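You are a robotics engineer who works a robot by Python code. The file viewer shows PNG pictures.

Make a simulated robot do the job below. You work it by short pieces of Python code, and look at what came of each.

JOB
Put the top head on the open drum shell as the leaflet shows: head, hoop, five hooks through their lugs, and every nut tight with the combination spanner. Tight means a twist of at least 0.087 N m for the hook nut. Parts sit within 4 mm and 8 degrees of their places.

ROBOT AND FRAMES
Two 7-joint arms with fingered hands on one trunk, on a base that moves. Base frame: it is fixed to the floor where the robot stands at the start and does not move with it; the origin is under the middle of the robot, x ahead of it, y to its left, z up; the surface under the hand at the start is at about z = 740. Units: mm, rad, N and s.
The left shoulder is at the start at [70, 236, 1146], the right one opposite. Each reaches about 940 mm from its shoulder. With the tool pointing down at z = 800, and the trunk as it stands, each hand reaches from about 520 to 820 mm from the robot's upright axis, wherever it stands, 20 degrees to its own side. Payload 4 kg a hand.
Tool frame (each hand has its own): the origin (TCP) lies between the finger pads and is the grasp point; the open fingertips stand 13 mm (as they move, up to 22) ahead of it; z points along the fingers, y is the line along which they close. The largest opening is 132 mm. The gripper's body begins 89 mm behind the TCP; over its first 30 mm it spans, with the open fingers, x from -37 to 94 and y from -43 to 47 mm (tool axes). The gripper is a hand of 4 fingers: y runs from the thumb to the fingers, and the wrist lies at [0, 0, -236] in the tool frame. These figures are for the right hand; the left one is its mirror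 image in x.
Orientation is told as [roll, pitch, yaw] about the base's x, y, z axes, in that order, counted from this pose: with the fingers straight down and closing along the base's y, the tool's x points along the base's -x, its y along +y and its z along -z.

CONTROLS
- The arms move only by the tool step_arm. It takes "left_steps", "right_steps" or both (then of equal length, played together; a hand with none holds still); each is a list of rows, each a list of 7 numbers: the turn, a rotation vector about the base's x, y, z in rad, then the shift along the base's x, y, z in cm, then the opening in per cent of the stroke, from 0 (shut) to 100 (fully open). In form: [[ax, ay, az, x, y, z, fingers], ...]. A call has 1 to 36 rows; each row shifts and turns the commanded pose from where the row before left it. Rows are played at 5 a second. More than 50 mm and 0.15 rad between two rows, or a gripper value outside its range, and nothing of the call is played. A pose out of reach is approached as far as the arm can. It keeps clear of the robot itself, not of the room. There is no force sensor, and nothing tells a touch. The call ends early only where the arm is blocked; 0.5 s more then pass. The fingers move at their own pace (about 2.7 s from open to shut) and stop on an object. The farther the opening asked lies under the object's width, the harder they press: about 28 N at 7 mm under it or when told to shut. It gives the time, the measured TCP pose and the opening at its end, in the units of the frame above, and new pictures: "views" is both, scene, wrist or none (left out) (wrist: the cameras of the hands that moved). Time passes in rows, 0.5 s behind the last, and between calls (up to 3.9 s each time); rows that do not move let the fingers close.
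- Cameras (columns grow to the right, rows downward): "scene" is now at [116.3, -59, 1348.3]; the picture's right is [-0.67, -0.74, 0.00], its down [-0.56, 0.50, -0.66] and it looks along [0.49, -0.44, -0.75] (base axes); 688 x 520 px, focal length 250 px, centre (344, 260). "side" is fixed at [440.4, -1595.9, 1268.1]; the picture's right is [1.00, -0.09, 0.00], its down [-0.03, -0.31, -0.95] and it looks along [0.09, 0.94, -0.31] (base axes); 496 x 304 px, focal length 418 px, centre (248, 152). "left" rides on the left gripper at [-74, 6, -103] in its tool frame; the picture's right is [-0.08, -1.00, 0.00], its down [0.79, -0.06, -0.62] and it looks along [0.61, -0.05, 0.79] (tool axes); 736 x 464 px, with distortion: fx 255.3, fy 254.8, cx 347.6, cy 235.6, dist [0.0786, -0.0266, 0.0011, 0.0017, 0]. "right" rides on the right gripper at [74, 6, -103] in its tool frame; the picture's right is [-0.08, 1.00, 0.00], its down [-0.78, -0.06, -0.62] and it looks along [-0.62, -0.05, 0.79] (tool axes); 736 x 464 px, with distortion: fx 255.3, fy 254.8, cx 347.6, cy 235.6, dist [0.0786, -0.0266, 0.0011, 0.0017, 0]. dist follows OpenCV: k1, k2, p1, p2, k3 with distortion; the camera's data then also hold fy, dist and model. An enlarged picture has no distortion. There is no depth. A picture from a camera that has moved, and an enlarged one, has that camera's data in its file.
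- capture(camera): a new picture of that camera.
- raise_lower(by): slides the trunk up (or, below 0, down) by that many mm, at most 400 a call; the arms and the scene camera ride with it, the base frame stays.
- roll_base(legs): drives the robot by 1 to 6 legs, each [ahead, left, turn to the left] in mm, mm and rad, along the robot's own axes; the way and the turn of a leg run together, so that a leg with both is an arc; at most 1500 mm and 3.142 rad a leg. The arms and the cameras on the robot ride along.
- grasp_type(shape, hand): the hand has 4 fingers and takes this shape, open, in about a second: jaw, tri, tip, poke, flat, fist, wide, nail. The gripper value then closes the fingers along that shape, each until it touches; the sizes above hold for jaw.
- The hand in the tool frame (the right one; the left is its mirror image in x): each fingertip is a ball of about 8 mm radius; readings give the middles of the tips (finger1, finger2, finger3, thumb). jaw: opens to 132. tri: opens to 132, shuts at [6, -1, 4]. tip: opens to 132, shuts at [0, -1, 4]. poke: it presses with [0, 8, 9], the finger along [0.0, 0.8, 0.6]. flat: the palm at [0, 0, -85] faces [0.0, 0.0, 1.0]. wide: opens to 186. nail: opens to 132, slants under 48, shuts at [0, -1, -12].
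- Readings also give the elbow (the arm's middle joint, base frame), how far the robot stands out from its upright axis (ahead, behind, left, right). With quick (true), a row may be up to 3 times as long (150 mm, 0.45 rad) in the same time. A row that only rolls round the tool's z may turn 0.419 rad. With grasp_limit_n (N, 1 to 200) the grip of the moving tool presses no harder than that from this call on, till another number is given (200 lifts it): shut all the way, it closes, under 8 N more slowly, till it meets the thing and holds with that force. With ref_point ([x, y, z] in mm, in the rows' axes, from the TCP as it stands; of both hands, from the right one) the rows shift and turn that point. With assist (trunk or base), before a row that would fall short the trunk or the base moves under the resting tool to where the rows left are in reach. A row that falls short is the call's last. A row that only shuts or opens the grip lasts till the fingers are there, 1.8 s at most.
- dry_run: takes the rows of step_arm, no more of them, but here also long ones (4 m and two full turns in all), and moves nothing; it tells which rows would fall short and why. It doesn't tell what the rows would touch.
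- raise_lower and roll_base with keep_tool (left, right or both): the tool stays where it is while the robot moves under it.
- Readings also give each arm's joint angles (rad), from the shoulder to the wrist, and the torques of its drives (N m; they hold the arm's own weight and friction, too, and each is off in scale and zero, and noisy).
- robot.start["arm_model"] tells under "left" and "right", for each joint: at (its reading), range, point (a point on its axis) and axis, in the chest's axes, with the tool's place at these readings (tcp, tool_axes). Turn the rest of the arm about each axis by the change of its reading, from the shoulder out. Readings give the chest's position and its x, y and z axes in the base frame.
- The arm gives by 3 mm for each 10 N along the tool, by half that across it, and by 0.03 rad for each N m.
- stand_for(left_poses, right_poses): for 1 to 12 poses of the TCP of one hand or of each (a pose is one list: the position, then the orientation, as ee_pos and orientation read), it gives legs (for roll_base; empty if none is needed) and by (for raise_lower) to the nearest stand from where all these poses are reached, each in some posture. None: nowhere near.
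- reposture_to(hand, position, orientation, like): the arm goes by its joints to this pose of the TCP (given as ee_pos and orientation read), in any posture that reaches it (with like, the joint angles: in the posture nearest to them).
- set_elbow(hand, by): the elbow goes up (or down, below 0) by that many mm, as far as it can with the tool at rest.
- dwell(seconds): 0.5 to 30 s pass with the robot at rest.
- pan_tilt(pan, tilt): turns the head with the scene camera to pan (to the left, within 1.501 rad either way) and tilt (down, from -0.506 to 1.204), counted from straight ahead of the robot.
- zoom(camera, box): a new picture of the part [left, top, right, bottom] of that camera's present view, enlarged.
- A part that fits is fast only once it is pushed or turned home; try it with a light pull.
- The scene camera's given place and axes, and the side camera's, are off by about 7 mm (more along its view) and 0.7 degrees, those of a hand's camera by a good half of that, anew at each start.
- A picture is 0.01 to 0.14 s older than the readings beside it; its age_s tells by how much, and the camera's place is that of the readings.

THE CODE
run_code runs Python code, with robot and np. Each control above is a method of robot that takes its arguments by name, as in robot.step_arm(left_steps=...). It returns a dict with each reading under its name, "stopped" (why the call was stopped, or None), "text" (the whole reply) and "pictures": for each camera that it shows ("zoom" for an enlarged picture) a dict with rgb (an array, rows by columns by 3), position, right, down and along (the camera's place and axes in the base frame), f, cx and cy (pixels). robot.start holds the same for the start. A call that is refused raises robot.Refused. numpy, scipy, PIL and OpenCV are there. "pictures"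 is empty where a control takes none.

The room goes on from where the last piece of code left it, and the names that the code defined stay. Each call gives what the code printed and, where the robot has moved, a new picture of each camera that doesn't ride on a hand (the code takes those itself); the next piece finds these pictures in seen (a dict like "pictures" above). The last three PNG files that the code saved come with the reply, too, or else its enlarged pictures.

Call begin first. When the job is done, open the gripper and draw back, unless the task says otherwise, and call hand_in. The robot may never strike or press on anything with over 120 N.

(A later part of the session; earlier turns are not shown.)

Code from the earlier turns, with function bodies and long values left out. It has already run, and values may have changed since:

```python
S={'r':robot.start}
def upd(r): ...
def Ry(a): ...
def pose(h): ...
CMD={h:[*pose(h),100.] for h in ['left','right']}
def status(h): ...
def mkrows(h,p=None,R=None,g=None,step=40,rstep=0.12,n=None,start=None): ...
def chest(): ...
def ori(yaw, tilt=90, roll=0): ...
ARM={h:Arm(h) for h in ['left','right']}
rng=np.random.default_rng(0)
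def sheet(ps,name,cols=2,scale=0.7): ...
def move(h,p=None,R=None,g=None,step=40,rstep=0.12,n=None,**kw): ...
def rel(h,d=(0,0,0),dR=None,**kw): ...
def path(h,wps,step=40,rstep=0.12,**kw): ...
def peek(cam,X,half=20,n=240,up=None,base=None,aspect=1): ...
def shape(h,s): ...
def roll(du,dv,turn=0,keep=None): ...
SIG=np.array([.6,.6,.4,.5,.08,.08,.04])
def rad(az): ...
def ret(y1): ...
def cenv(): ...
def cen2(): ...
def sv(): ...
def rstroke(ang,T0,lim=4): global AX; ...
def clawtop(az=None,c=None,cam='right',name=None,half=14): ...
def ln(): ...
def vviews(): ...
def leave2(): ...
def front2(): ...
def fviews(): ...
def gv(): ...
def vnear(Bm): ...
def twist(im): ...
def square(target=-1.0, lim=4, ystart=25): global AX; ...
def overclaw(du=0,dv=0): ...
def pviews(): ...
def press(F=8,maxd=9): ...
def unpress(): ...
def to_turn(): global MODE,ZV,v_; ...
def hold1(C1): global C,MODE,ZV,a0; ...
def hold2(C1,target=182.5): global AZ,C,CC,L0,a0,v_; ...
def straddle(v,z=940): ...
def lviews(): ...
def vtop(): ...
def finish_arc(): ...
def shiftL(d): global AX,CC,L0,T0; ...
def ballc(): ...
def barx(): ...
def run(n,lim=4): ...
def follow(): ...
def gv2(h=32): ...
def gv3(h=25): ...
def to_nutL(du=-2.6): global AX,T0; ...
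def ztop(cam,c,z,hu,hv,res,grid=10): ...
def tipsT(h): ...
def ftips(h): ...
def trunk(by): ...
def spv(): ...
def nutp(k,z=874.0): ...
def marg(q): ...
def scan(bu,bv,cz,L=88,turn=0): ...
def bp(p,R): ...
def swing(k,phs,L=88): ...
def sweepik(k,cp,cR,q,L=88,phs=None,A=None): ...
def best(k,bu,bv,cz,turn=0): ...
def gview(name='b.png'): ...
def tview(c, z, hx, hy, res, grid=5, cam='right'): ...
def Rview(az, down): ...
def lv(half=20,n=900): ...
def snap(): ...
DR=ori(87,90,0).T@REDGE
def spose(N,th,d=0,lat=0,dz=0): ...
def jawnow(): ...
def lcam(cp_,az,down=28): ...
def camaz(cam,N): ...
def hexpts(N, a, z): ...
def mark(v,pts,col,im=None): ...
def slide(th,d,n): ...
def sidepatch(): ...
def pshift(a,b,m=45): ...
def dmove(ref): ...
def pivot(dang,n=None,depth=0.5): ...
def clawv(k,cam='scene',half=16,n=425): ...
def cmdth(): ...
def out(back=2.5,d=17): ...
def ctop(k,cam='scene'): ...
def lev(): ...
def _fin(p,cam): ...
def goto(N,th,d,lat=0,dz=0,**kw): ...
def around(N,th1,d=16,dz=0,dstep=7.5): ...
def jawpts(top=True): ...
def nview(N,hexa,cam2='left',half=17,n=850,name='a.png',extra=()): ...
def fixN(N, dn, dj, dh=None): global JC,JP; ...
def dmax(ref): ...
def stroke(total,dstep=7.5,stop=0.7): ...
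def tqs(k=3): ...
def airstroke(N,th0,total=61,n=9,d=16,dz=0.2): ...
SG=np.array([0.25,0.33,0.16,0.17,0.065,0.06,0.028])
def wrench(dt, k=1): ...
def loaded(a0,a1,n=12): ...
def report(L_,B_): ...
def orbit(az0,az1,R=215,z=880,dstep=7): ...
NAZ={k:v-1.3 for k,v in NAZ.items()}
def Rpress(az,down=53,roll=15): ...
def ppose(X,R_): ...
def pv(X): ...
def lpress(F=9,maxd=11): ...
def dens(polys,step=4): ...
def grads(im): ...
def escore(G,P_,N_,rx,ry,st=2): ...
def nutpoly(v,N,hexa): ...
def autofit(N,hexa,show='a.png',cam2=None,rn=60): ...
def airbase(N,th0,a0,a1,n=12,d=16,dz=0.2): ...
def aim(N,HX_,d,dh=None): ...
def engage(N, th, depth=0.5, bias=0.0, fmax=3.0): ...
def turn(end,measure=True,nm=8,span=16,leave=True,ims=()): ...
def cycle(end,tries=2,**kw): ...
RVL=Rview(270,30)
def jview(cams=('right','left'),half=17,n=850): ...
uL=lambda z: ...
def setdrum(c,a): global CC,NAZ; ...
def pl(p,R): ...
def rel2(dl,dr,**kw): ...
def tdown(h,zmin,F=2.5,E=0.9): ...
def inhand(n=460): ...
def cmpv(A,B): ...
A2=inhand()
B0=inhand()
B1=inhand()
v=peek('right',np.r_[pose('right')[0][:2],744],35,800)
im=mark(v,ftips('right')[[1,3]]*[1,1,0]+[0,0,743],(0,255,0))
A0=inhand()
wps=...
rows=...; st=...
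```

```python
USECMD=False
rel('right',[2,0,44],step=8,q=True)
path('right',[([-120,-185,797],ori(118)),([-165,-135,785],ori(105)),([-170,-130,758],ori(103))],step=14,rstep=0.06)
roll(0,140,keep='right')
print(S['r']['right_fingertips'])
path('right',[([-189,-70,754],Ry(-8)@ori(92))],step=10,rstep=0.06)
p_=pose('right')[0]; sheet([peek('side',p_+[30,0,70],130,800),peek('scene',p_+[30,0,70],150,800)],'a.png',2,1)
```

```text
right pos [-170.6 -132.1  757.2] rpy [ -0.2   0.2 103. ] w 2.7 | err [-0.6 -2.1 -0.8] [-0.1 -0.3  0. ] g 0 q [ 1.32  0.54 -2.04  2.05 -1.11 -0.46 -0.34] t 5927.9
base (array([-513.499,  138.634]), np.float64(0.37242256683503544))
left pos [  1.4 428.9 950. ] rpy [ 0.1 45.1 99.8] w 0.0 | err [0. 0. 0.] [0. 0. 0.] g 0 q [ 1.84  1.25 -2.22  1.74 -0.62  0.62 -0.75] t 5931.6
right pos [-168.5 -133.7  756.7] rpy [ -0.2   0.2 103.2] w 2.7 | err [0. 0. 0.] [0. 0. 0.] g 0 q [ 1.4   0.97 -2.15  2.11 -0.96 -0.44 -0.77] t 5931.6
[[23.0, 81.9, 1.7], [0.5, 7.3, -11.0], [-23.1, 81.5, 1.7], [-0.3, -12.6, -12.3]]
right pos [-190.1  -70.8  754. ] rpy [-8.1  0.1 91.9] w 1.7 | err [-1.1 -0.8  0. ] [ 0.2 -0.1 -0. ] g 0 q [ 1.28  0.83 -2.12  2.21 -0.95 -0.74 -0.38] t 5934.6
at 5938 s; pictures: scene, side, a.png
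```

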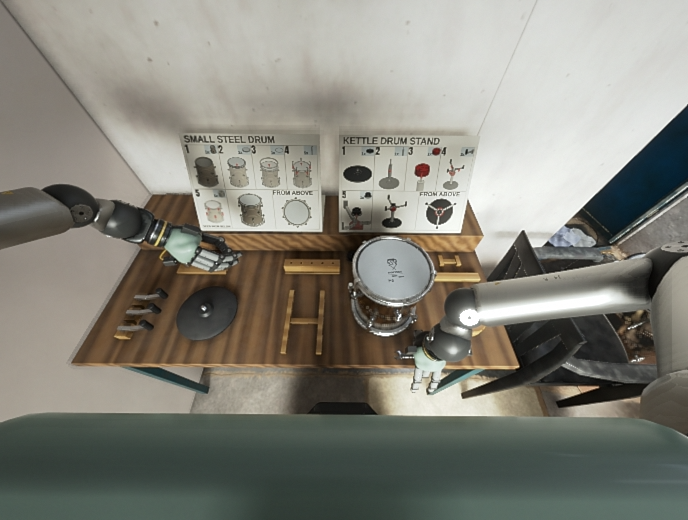

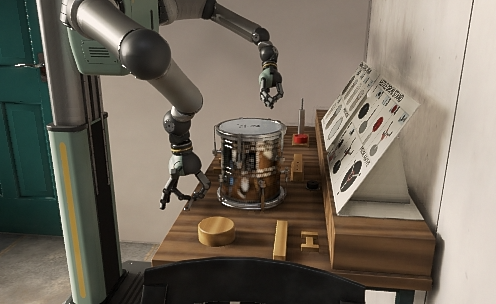

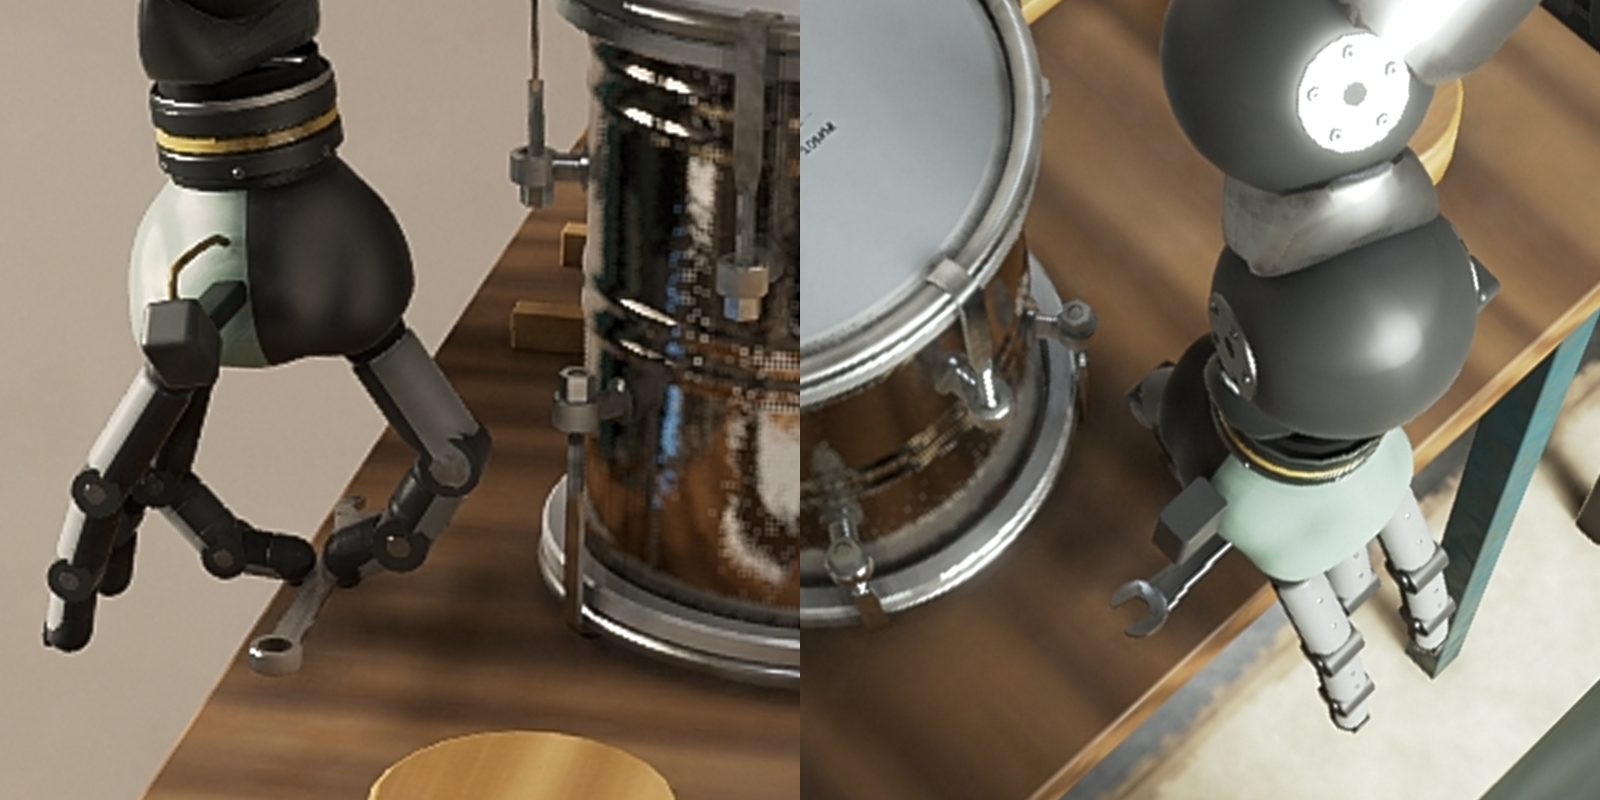

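```python
path('right',[([-191,-30,752],Ry(-8)@ori(90)),([-191,105,752],Ry(-8)@ori(90)),([-170,128,768],Ry(-4)@ori(90)),([-138,253,768],ori(90))],step=16,rstep=0.06)
move('left',[-135,400,900],RVL,step=35)
p_=pose('right')[0]
sheet([ztop('right',(-137,254),p_[2]+4,35,80,0.2,10),ztop('right',(-137,254),756,35,80,0.2,10)],'a.png',1,1)
```

```text
right pos [-138.2  253.4  767.3] rpy [-0.3 -0.1 89.9] w 1.2 | err [-0.2  0.4 -0.7] [ 0.1 -0.3 -0.1] g 0 q [ 1.26 -0.15 -1.89  1.45 -1.26 -0.28  0.04] t 5945.4
left pos [-133.3  400.8  898.4] rpy [-0.7 60.  89.4] w 0.0 | err [ 1.7  0.8 -1.6] [-0.  -0.4 -0. ] g 0 q [ 1.52  1.43 -2.2   1.88 -0.46  0.76 -1.05] t 5947.8
at 5951 s; pictures: scene, side, a.png
```

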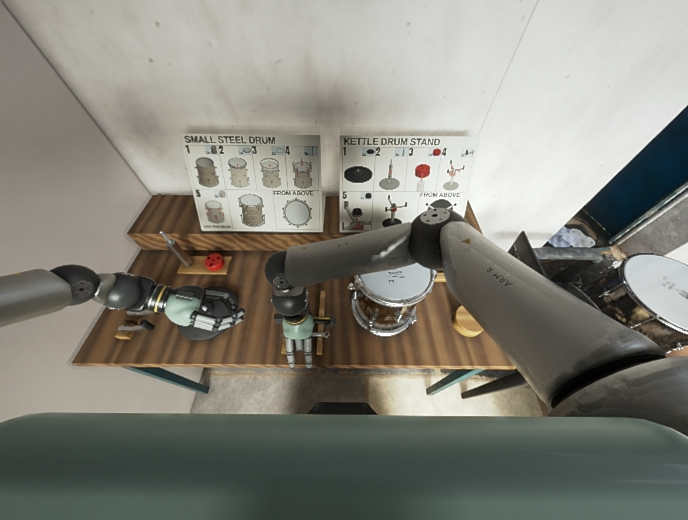

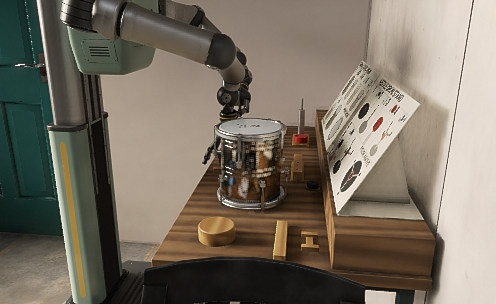

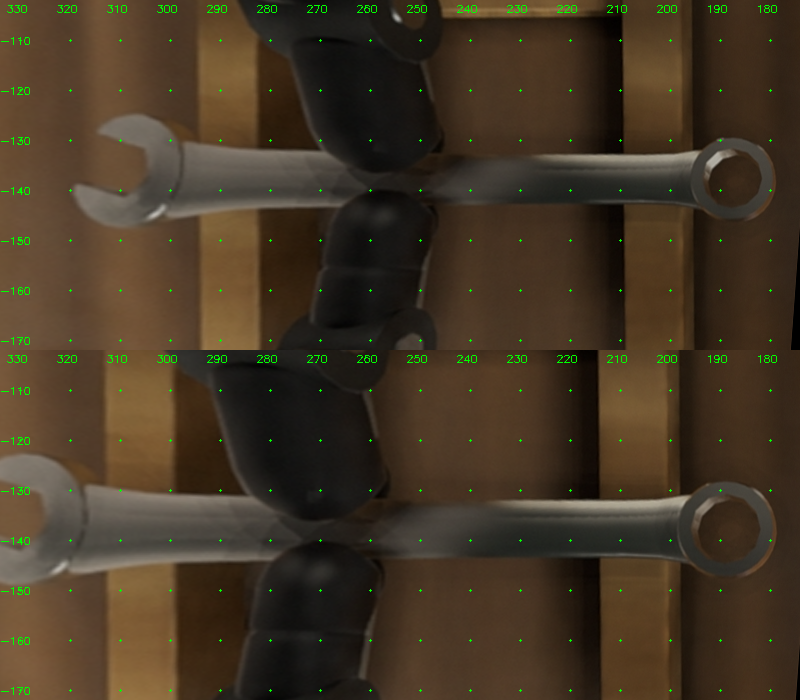

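```python
move('right',[-143,257,760],None,step=6,q=True)
move('left',[-143,385,830],RVL,step=20)
move('right',[-143,257,752],None,step=2)
p_=pose('right')[0]; a=[peek('left',p_+[0,20,0],45,700)]
move('right',g=15,n=5,grasp_limit_n=8)
rel('right',[0,0,48],step=10,q=True)
shape('right','jaw'); move('right',g=20)
a+=[peek('left',p_+[0,20,0],45,700),ztop('right',(-143,254),758,40,75,0.215,10)]
sheet(a,'a.png',2,1)
```

```text
left pos [-143.4  384.5  828.8] rpy [-0.6 60.  89.4] w 0.0 | err [-0.4 -0.5 -1.2] [-0.  -0.3 -0. ] g 0 q [ 1.31  1.29 -2.22  1.77 -0.23  0.73 -1.05] t 5956.4
right pos [-144.   256.9  752.2] rpy [ 0.1 -0.2 90. ] w 2.3 | err [-1.  -0.1  0.2] [ 0.2  0.1 -0. ] g 0 q [ 1.25 -0.17 -1.92  1.41 -1.23 -0.27  0.02] t 5958.2
right pos [-144.4  256.3  751.1] rpy [ 0.2  0.1 89.9] w 20.9 | err [-1.4 -0.7 -0.9] [-0.1  0.2 -0.1] g 15 q [ 1.24 -0.17 -1.92  1.4  -1.22 -0.27  0.02] t 5962.9
right pos [-143.3  256.6  798.6] rpy [ 0.2  0.1 89.9] w 27.4 | err [-0.3 -0.4 -1.4] [-0.1  0.2 -0.1] g 20 q [ 1.35 -0.16 -1.9   1.52 -1.26 -0.2   0.12] t 5970.5
at 5974 s; pictures: scene, side, a.png
```

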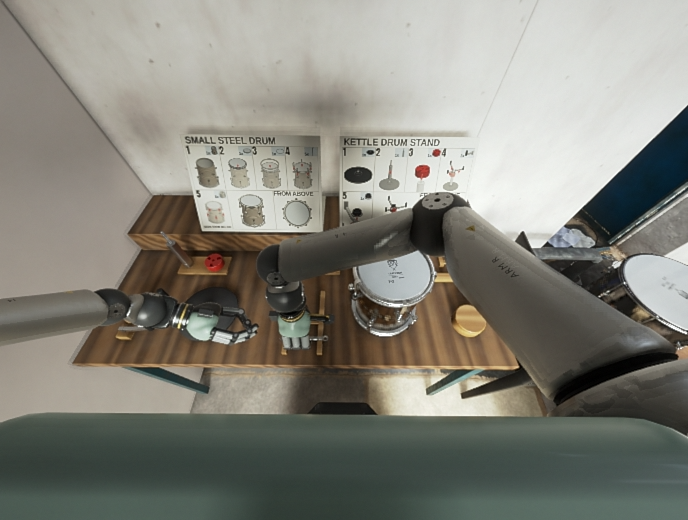

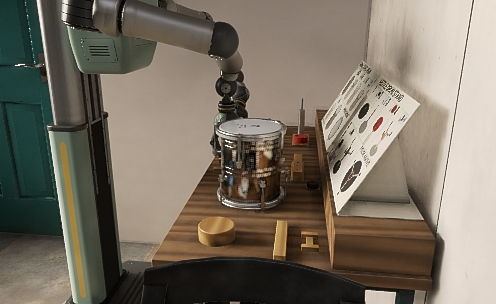

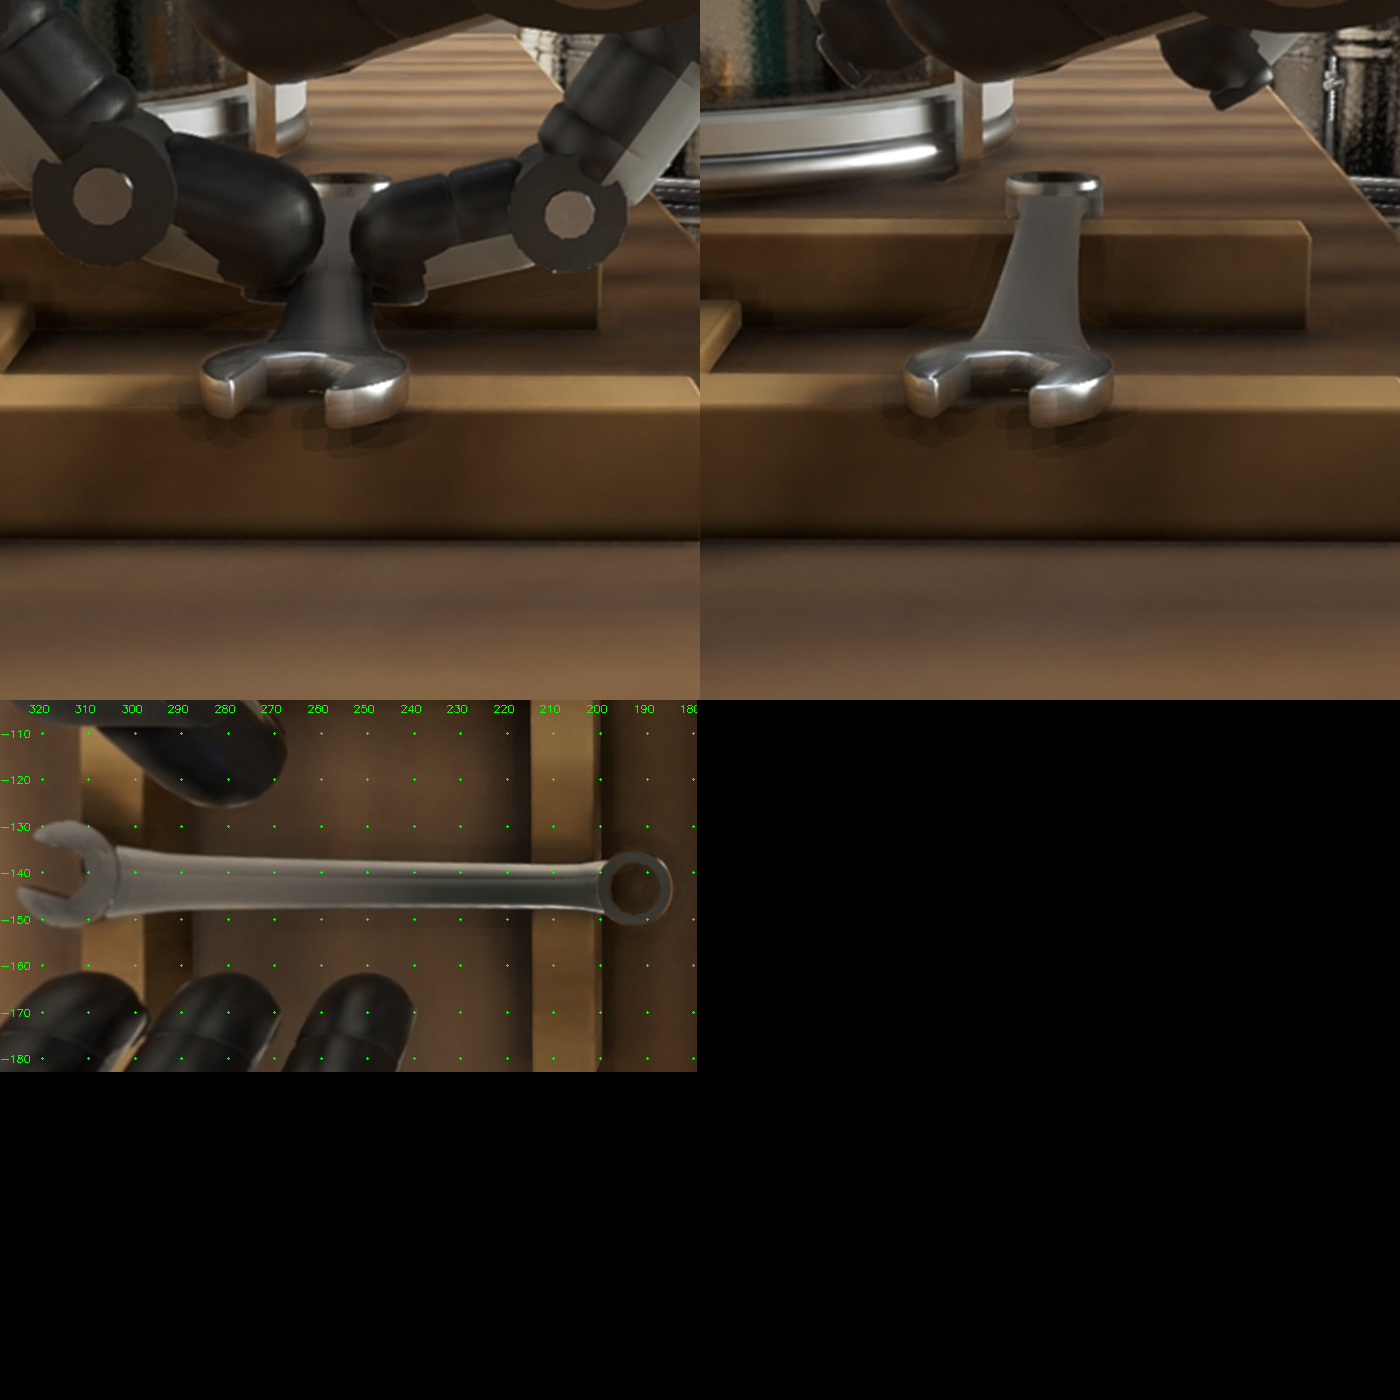

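```python
move('left',[-143,380,797],RVL,100,step=12)
REDGE=ori(89.2)@DR
move('right',[-142.5,248.5,776],REDGE,13,step=10,q=True)
move('right',[-142.5,248.5,763.6],REDGE,13,step=4)
print(ftips('right').round(1))
p_=pose('right')[0]
sheet([lv(24,960),peek('right',p_+[0,0,-5],35,960)],'a.png',2,1)
```

```text
left pos [-144.3  379.5  797.3] rpy [-0.6 60.  89.4] w 130.3 | err [-1.3 -0.5  0.3] [ 0.  -0.3 -0.1] g 100 q [ 1.2   1.21 -2.2   1.68 -0.14  0.73 -1.04] t 5977.1
right pos [-143.2  248.6  763. ] rpy [ 5.   0.1 89. ] w 16.9 | err [-0.7  0.1 -0.6] [-0.1 -0.  -0.2] g 13 q [ 1.29 -0.14 -1.93  1.4  -1.21 -0.14  0.01] t 5979.4
[[-161.3  225.   759.2]
 [-159.6  249.1  759.1]
 [-160.4  272.   760.5]
 [-124.   247.8  757.5]]
at 5979 s; pictures: scene, side, a.png
```

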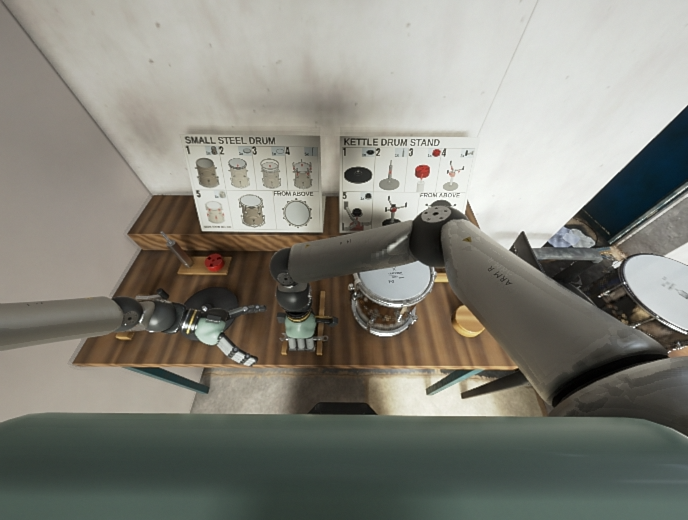

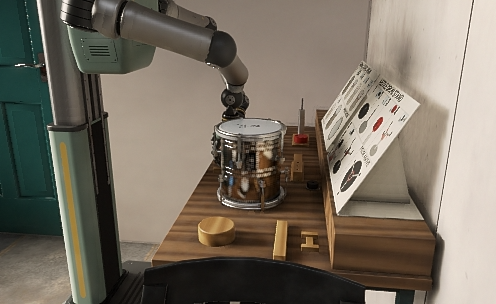

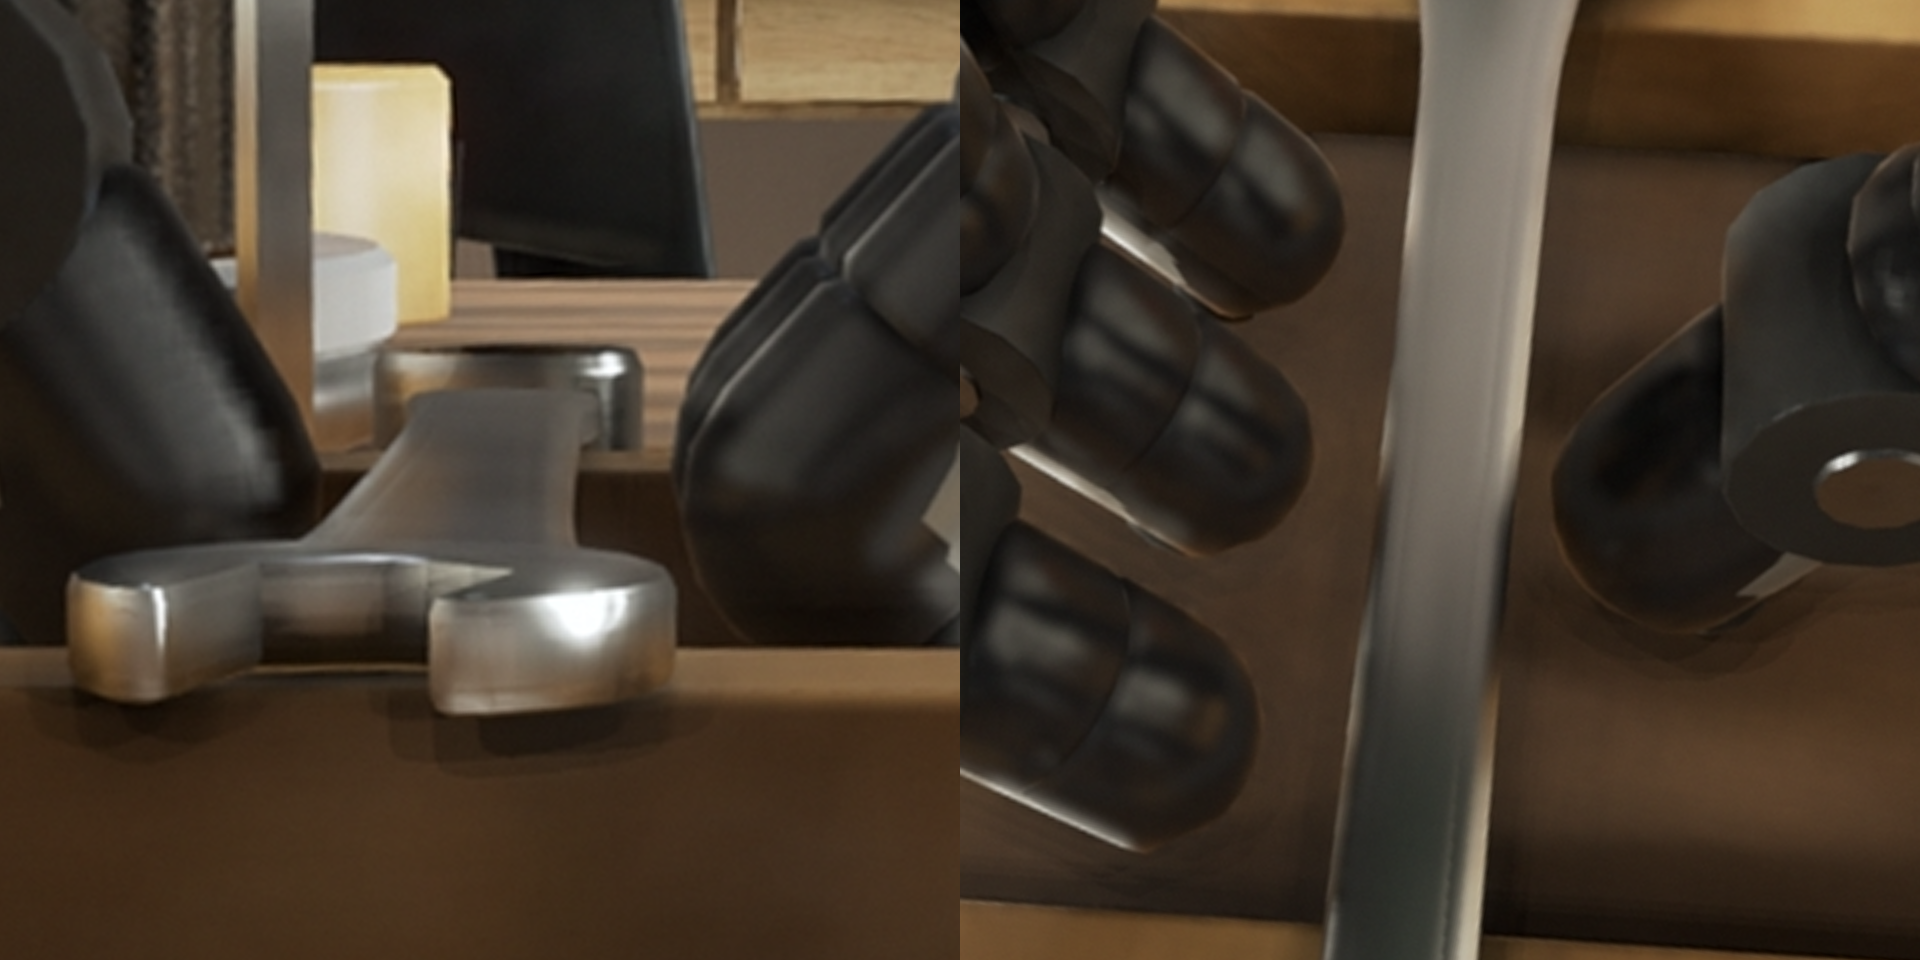

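```python
move('right',[-141.2,248.5,764.2],REDGE,13,n=2,q=True)
def lvf(half=20,n=1000): return peek('left',np.array([-142.3,248.5,758.5]),half,n)
a=[lvf()]
move('right',g=0,n=7,grasp_limit_n=12); print(ftips('right').round(1))
a+=[lvf()]
for v in a:
    v['rgb']=np.clip((v['rgb']/255.)**0.6*255,0,255).astype('u1')
sheet(a,'a.png',2,1)
```

```text
right pos [-142.8  248.   764.8] rpy [ 4.8 -0.1 89. ] w 8.0 | err [-1.6 -0.5  0.6] [ 0.1 -0.2 -0.2] g 0 q [ 1.29 -0.14 -1.93  1.4  -1.21 -0.14  0.01] t 5982.0
[[-153.7  225.6  760.3]
 [-153.7  248.2  760.9]
 [-153.7  271.5  760.6]
 [-129.6  247.5  761. ]]
at 5982 s; pictures: scene, side, a.png
```

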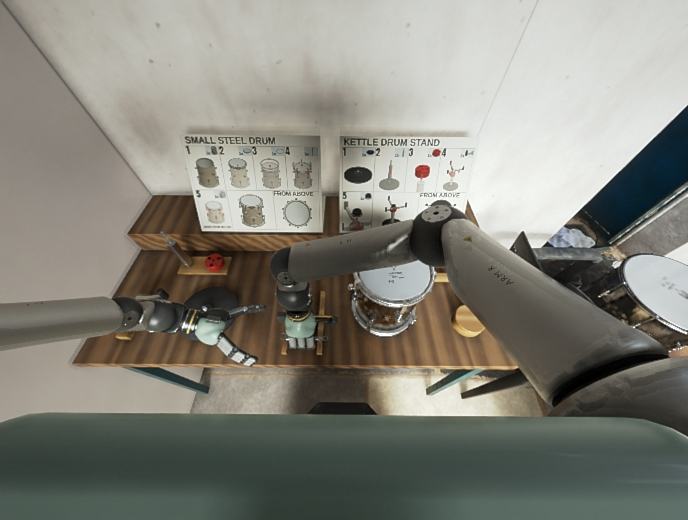

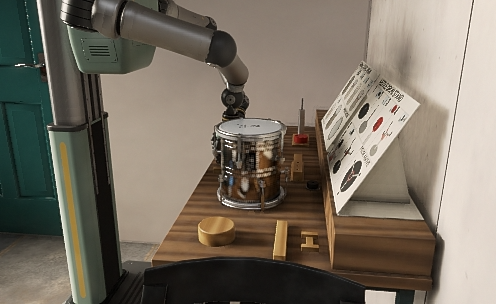

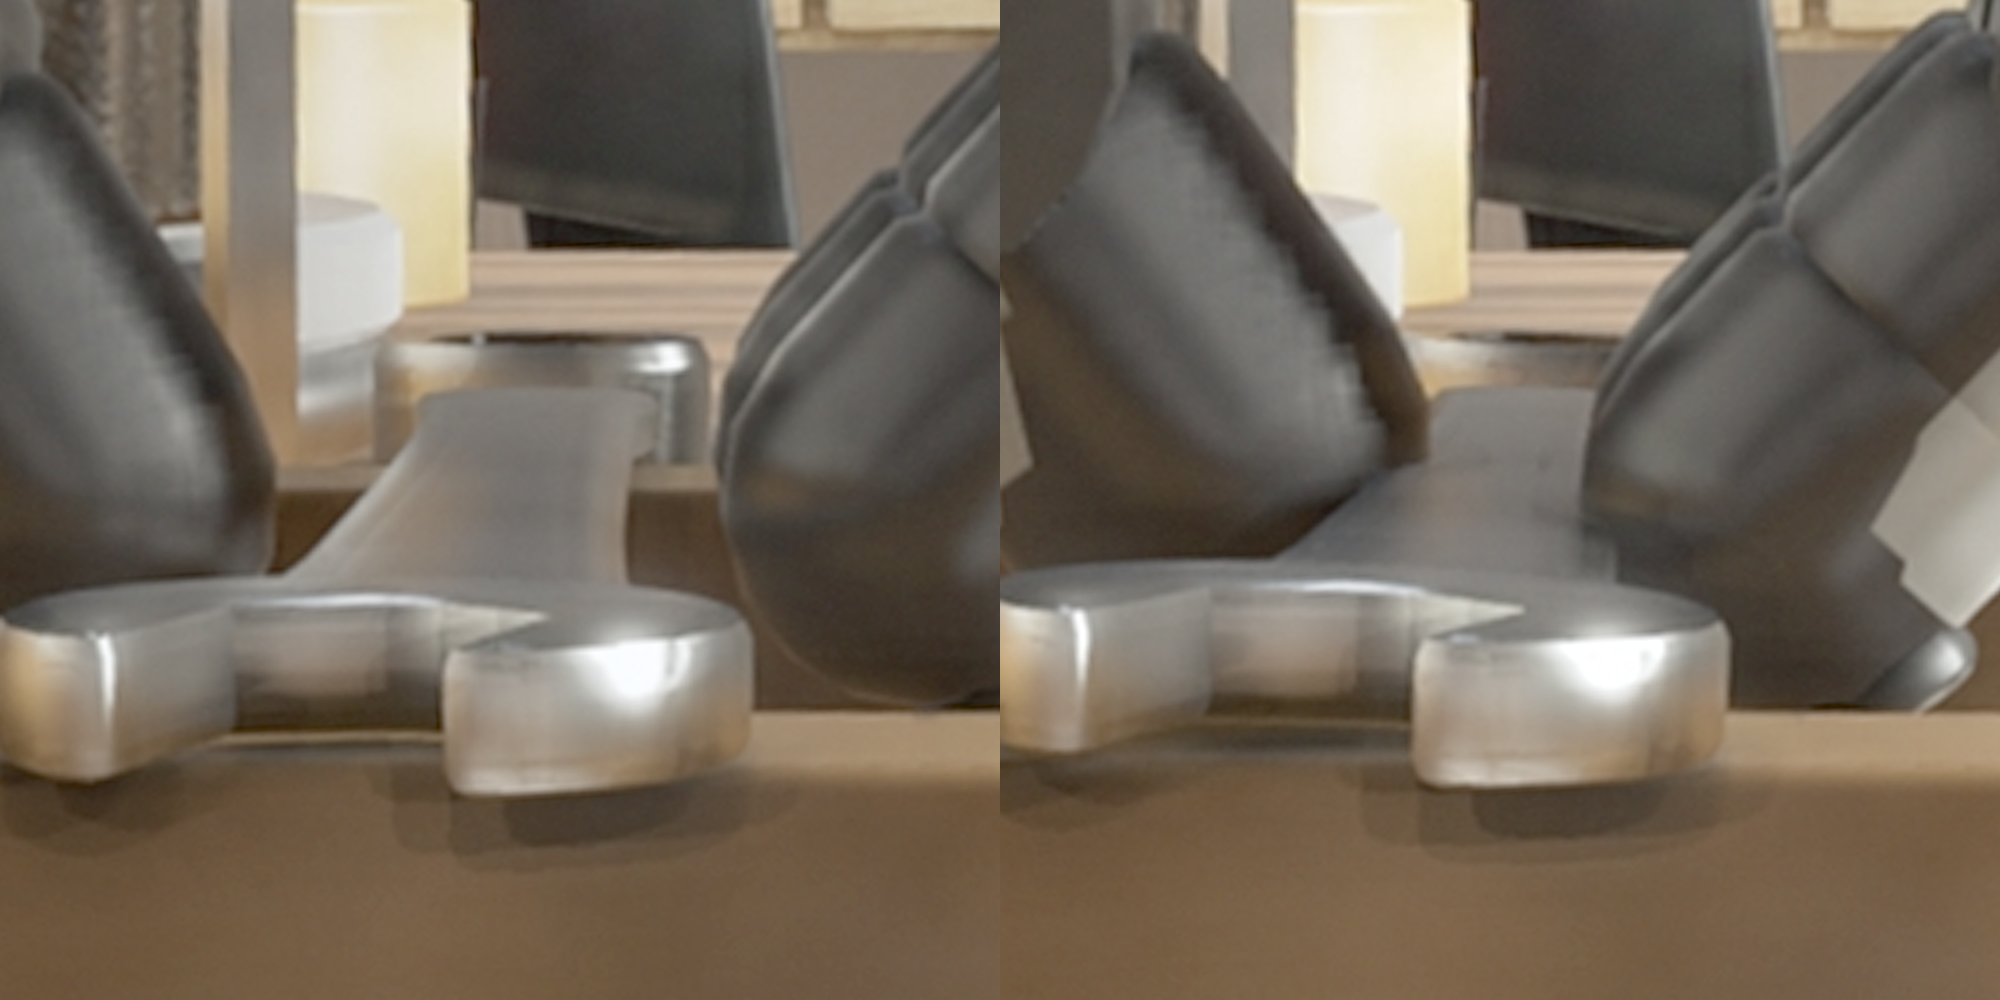

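```python
def gam(v): return np.clip(((v['rgb'] if isinstance(v,dict) else v)/255.)**0.6*255,0,255).astype('u1')
def lvg(n=640,dz=4): return gam(peek('left',np.array([-141.5,248.5,757+dz]),19,n))
rel('right',[0,0,4],n=3); a=[lvg()]
for i in range(2):
    upd(robot.dwell(seconds=25)); a+=[lvg()]; print(S['r']['right_grip_width'],S['r']['right_fingertips'])
sheet(a,'a.png',3,1)
```

```text
right pos [-142.5  249.   769.6] rpy [ 4.8 -0.1 89. ] w 7.3 | err [-1.3  0.5  1.4] [ 0.1 -0.2 -0.2] g 0 q [ 1.3  -0.14 -1.92  1.41 -1.22 -0.14  0.02] t 5983.1
6.0 [[22.0, 10.4, 5.3], [0.2, 10.0, 5.4], [-23.0, 10.4, 5.2], [-0.4, -10.2, 3.2]]
6.8 [[22.8, 10.3, 4.3], [-0.1, 9.5, 5.0], [-23.0, 10.4, 5.2], [-0.4, -10.2, 3.2]]
at 6033 s; pictures: scene, side, a.png
```

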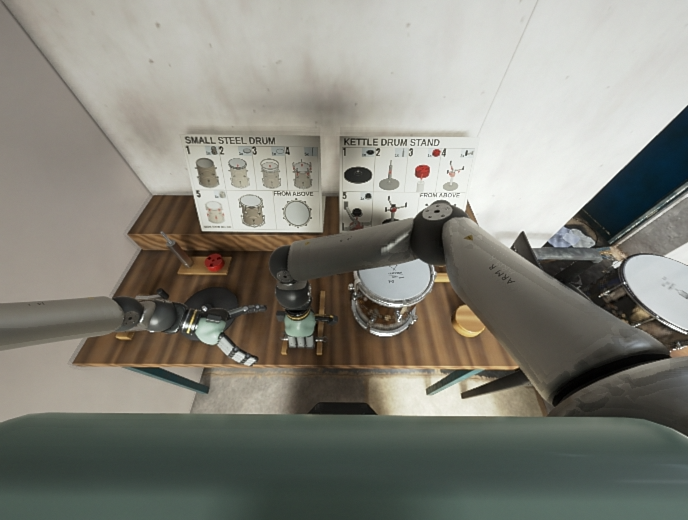

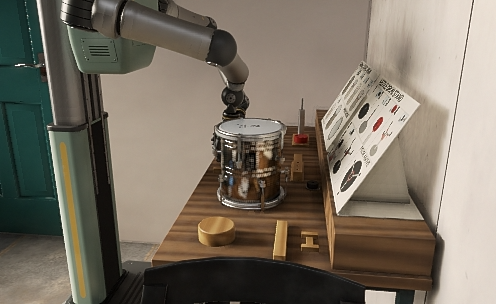

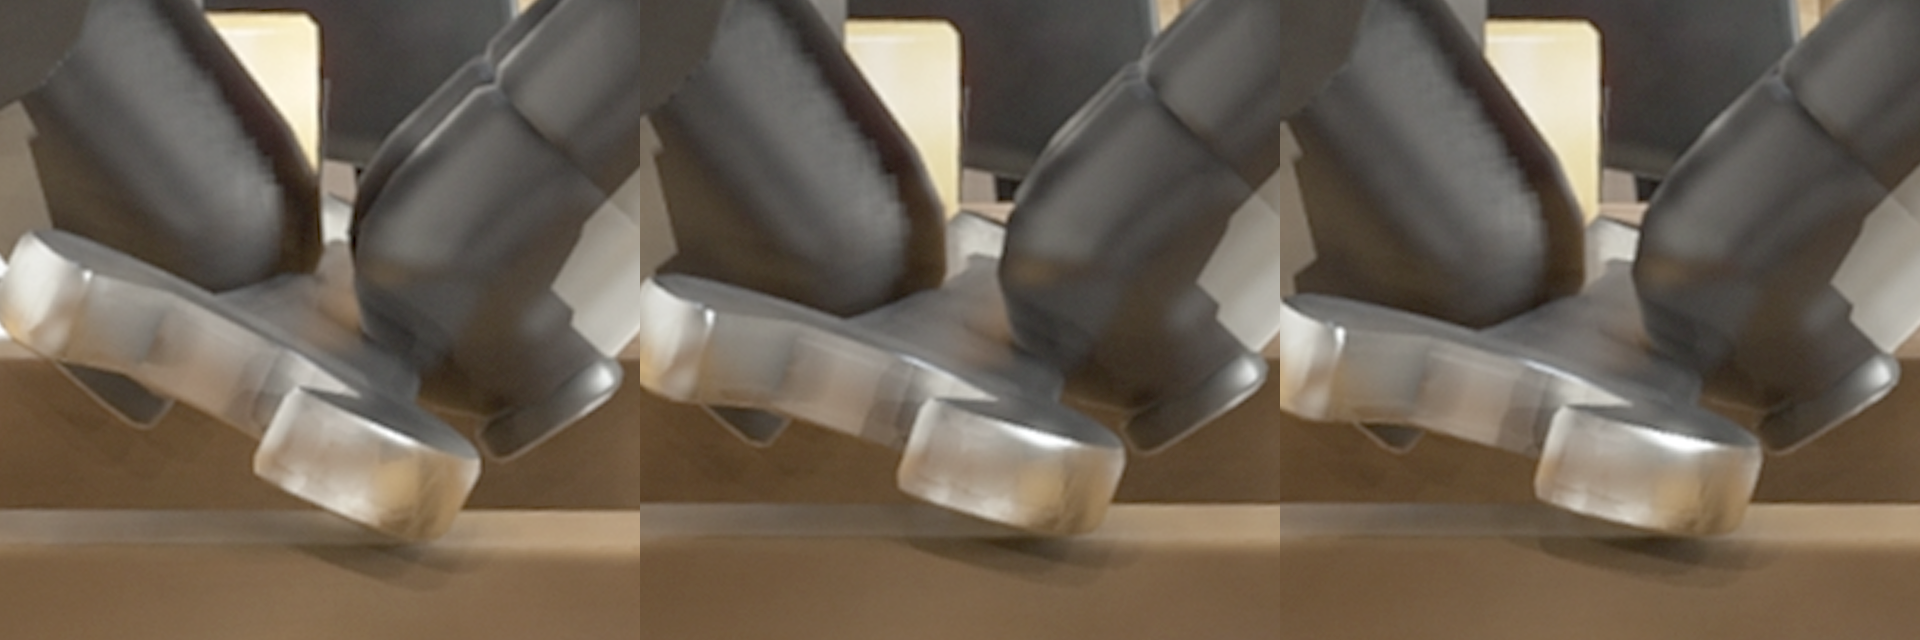

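```python
move('right',[-141.2,248.5,764.0],None,n=4,q=True); move('right',g=16,n=4); rel('right',[0,0,40],step=12,q=True)
sheet([lvg(700,0),ztop('right',(-143,254),758,40,75,0.215,10)],'a.png',2,1)
print('SG',SG,'SIG',SIG); print(ARM['left'].lim.round(2),ARM['right'].lim.round(2))
```

```text
right pos [-142.7  248.8  763.5] rpy [ 5.   0.  88.8] w 21.2 | err [-1.5  0.3 -0.5] [-0.  -0.  -0.4] g 16 q [ 1.29 -0.15 -1.93  1.4  -1.21 -0.14  0.01] t 6035.8
SG [0.25  0.33  0.16  0.17  0.065 0.06  0.028] SIG [0.6  0.6  0.4  0.5  0.08 0.08 0.04]
[[-1.15  2.97]
 [-0.4   2.57]
 [-2.57  2.57]
 [ 0.03  2.51]
 [-1.47  1.47]
 [-2.01  2.01]
 [-3.    3.  ]] [[-1.15  2.97]
 [-0.4   2.57]
 [-2.57  2.57]
 [ 0.03  2.51]
 [-1.47  1.47]
 [-2.01  2.01]
 [-3.    3.  ]]
at 6037 s; pictures: scene, side, a.png
```

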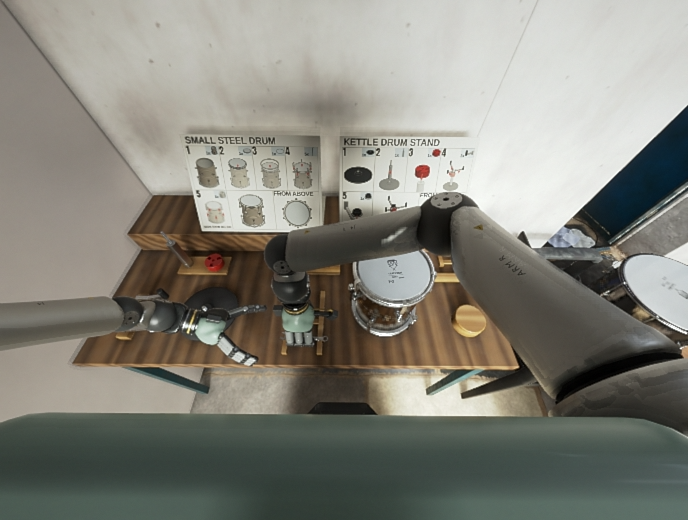

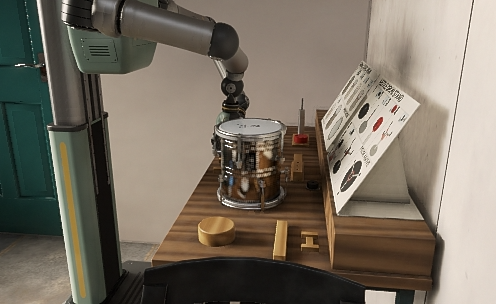

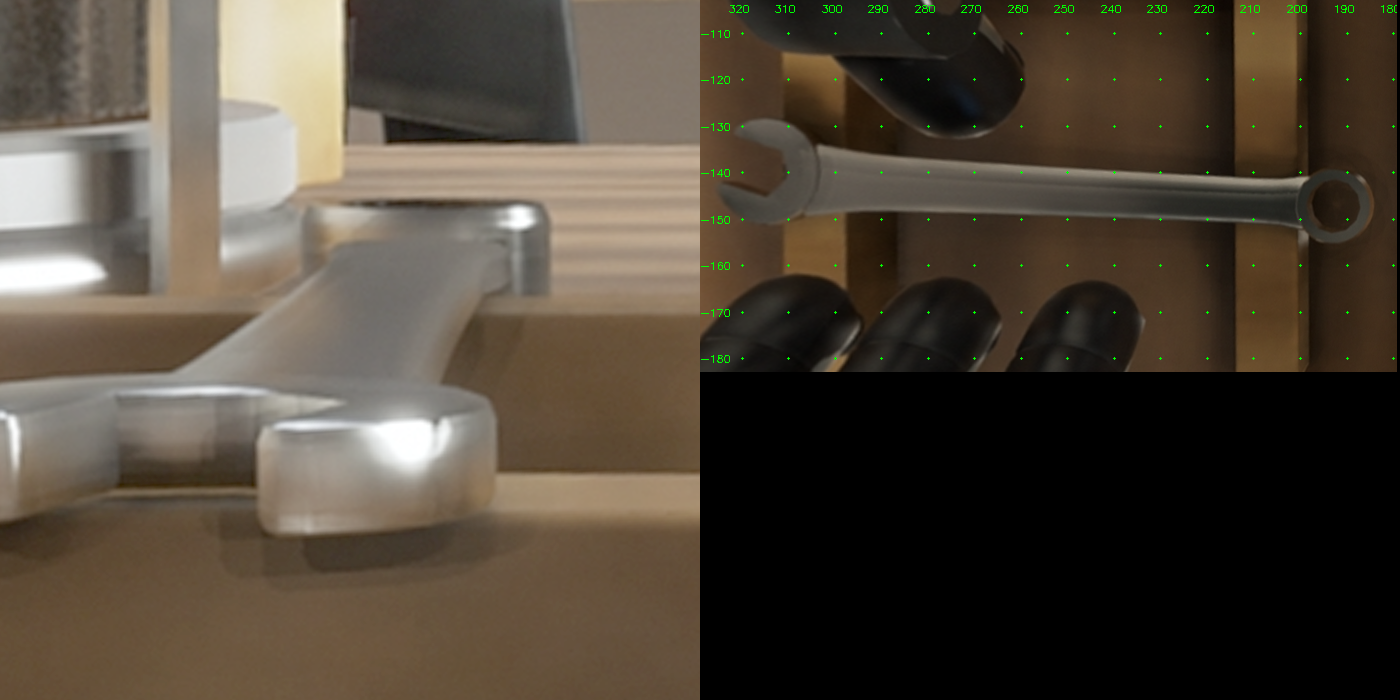

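```python
def Rflat(h,hz,psi=0):
    # level hand, fingers on top; hz: azimuth of the handle; psi turns the hand toward in-line
    if h=='left': z_=rad(hz+90+psi)
    else: z_=rad(hz-90-psi)
    y_=np.array([0,0,1.]); return np.c_[np.cross(y_,z_),y_,z_]
def twsd(h,q,N,ch,k=4,Fp=10):
    p,R,P_,A_=ARM[h].fk(q); Jv=np.cross(A_,(N-ch)-P_).T/1000; A=np.c_[Jv.T,A_]; s=np.sqrt(SG**2/k+(0.1*SG)**2)
    Pr=np.diag([1/Fp,1/Fp,1/5,1/0.05,1/0.05,1/2.]); M=np.vstack([A/s[:,None],Pr]); return np.sqrt(np.diag(np.linalg.inv(M.T@M)))
def evalst(h,naz,ch,L=100,psi=0,ds=(-25,10,45),c=(4,2)):
    N=np.r_[c,874.6]+106.3*rad(naz); q=np.array([1.2,0.8,-2,1.6,-0.3,0.3,0.5 if h=='left' else -2]); o=[]
    for d in ds:
        best_=None
        for t in range(4):
            q0=q if t==0 else q+rng.normal(0,0.5,7)*[.5,.5,.5,.3,1,1,3]
            qq,e_,P_=ARM[h].ik(N+L*rad(naz+d)-ch,Rflat(h,naz+d,psi),q0)
            if e_<1: best_=(qq,P_); break
        if best_ is None: o.append('--'); continue
        q=best_[0]; sd=twsd(h,q,N,ch); o.append('m%.2f sd%.3f F%.2f'%(ARM[h].margin(q),sd[5],max(sd[:2]))+str(q.round(1)))
    print(h,naz,ch,psi,' | '.join(o))
print(chest())
for ch in ([-650,0,1200],[-750,0,1200],[-750,-100,1100],[-650,-150,1286]):
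    for psi in (0,45):
        evalst('left',200,np.array(ch,float),psi=psi)
for ch in ([-900,-100,1200],[-900,-250,1150]): evalst('left',180,np.array(ch,float),L=123,psi=90,ds=(-30,0,30))
qv,_,_=ARM['right'].ik(spose(nutp('A'),NAZ['A']+180)[0]-np.array([-513,198,1351.]),ori(-10),np.array([1.36,0.8,-1.95,2.21,-1.12,-0.45,1.71])); print('vertical',twsd('right',qv,nutp('A'),np.array([-513,198,1351.])))
```

```text
(array([-507.813,  140.234, 1284.9  ]), array([[ 1.   , -0.004,  0.003],
       [ 0.004,  1.   ,  0.002],
       [-0.003, -0.002,  1.   ]]))
left 200 [-650.    0. 1200.] 0 m0.86 sd0.111 F0.38[ 0.8  0.8 -1.4  1.7 -0.3  0.8  0.8] | m0.56 sd0.093 F0.42[ 0.3  0.7 -1.2  2.   0.1  0.   0.6] | m0.57 sd0.158 F0.47[ 0.1  0.2 -1.2  1.8  0.7 -0.2  0. ]
left 200 [-650.    0. 1200.] 45 m0.44 sd0.119 F0.41[ 0.4  0.8 -1.4  2.1  0.5 -0.   0.6] | m0.52 sd0.187 F0.48[-0.1  0.1 -1.1  1.9  0.9 -0.1 -0.2] | --
left 200 [-750.    0. 1200.] 0 m0.99 sd0.149 F0.49[ 0.9  0.6 -1.4  1.3 -0.3  1.   0.8] | m0.82 sd0.082 F0.36[ 0.5  0.6 -1.1  1.7  0.   0.1  0.7] | m0.55 sd0.141 F0.43[ 0.4  0.1 -1.1  1.6  0.6 -0.3  0.3]
left 200 [-750.    0. 1200.] 45 m0.67 sd0.099 F0.36[ 0.5  0.7 -1.3  1.8  0.3  0.   0.8] | m0.52 sd0.181 F0.46[ 0.2  0.1 -1.1  1.7  0.8 -0.2  0.1] | --
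left 200 [-750. -100. 1100.] 0 m0.98 sd0.162 F0.56[ 1.   0.9 -1.3  1.5 -0.4  1.   0.9] | m0.55 sd0.082 F0.43[ 0.6  0.9 -1.   2.  -0.   0.1  0.9] | m0.52 sd0.161 F0.48[ 0.4  0.5 -1.1  2.   0.6 -0.5  0.4]
left 200 [-750. -100. 1100.] 45 m0.41 sd0.098 F0.38[ 0.7  1.1 -1.3  2.1  0.3  0.   1. ] | m0.38 sd0.211 F0.51[ 0.2  0.4 -1.   2.1  0.8 -0.5  0. ] | --
left 200 [-650. -150. 1286.] 0 m0.83 sd0.165 F0.39[ 0.8  0.9 -1.5  1.3 -0.3  1.2  0.6] | m0.76 sd0.081 F0.31[ 0.2  0.9 -1.   1.8  0.1  0.5  0.6] | m0.73 sd0.116 F0.35[-0.   0.5 -1.   1.8  0.6  0.   0.3]
left 200 [-650. -150. 1286.] 45 m0.70 sd0.089 F0.27[ 0.2  1.  -1.3  1.8  0.6  0.4  0.8] | m0.65 sd0.143 F0.36[-0.2  0.5 -1.   1.9  0.8  0.1  0.2] | m0.14 sd0.166 F0.37[-0.2 -0.3 -0.8  1.4  1.1  0.3 -0. ]
left 180 [-900. -100. 1200.] 90 m0.92 sd0.098 F0.35[ 0.6  0.8 -1.2  1.6  0.5  0.   1. ] | m0.60 sd0.170 F0.37[ 0.3  0.3 -0.9  1.6  0.9 -0.3  0.3] | --
left 180 [-900. -250. 1150.] 90 m0.94 sd0.106 F0.40[ 0.7  1.1 -1.2  1.6  0.4  0.2  1.2] | m0.66 sd0.153 F0.36[ 0.4  0.8 -1.   1.9  0.8 -0.5  0.6] | m0.30 sd0.212 F0.45[ 0.3 -0.1 -0.6  1.5  1.1 -0.2 -0.2]
vertical [0.182 0.176 0.324 0.049 0.042 0.018]
at 6037 s; pictures: none, as the robot has not moved
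```

```python
def trygrip(u,z,yaw=87.5,F=(6,12),v=248.5,DR_=None):
    R_=ori(yaw)@(DR if DR_ is None else DR_)
    move('right',[u,v,z+10],R_,13,step=10,q=True); move('right',[u,v,z],R_,11,step=3,q=True); upd(robot.dwell(seconds=0.6)); a=[lvg(640,0)]
    for f_ in F:
        move('right',g=0,n=6,grasp_limit_n=f_,q=True); a+=[lvg(640,0)]; print(f_,S['r']['right_grip_width'],ftips('right')[:,2].round(1))
    return a
def hover(n=2,t=20):
    rel('right',[0,0,5],n=3,q=True); a=[lvg(640,4)]
    for i in range(n):
        upd(robot.dwell(seconds=t)); a+=[lvg(640,4)]; print(S['r']['right_grip_width'],end=' ')
    return a
a=trygrip(-143.3,763.2); a+=hover(); sheet(a,'a.png',3,1)
```

```text
6 7.0 [757.1 758.4 759.8 757.5]
12 6.8 [757.9 758.3 759.1 757.4]
6.2 6.8
at 6084 s; pictures: scene, side, a.png
```

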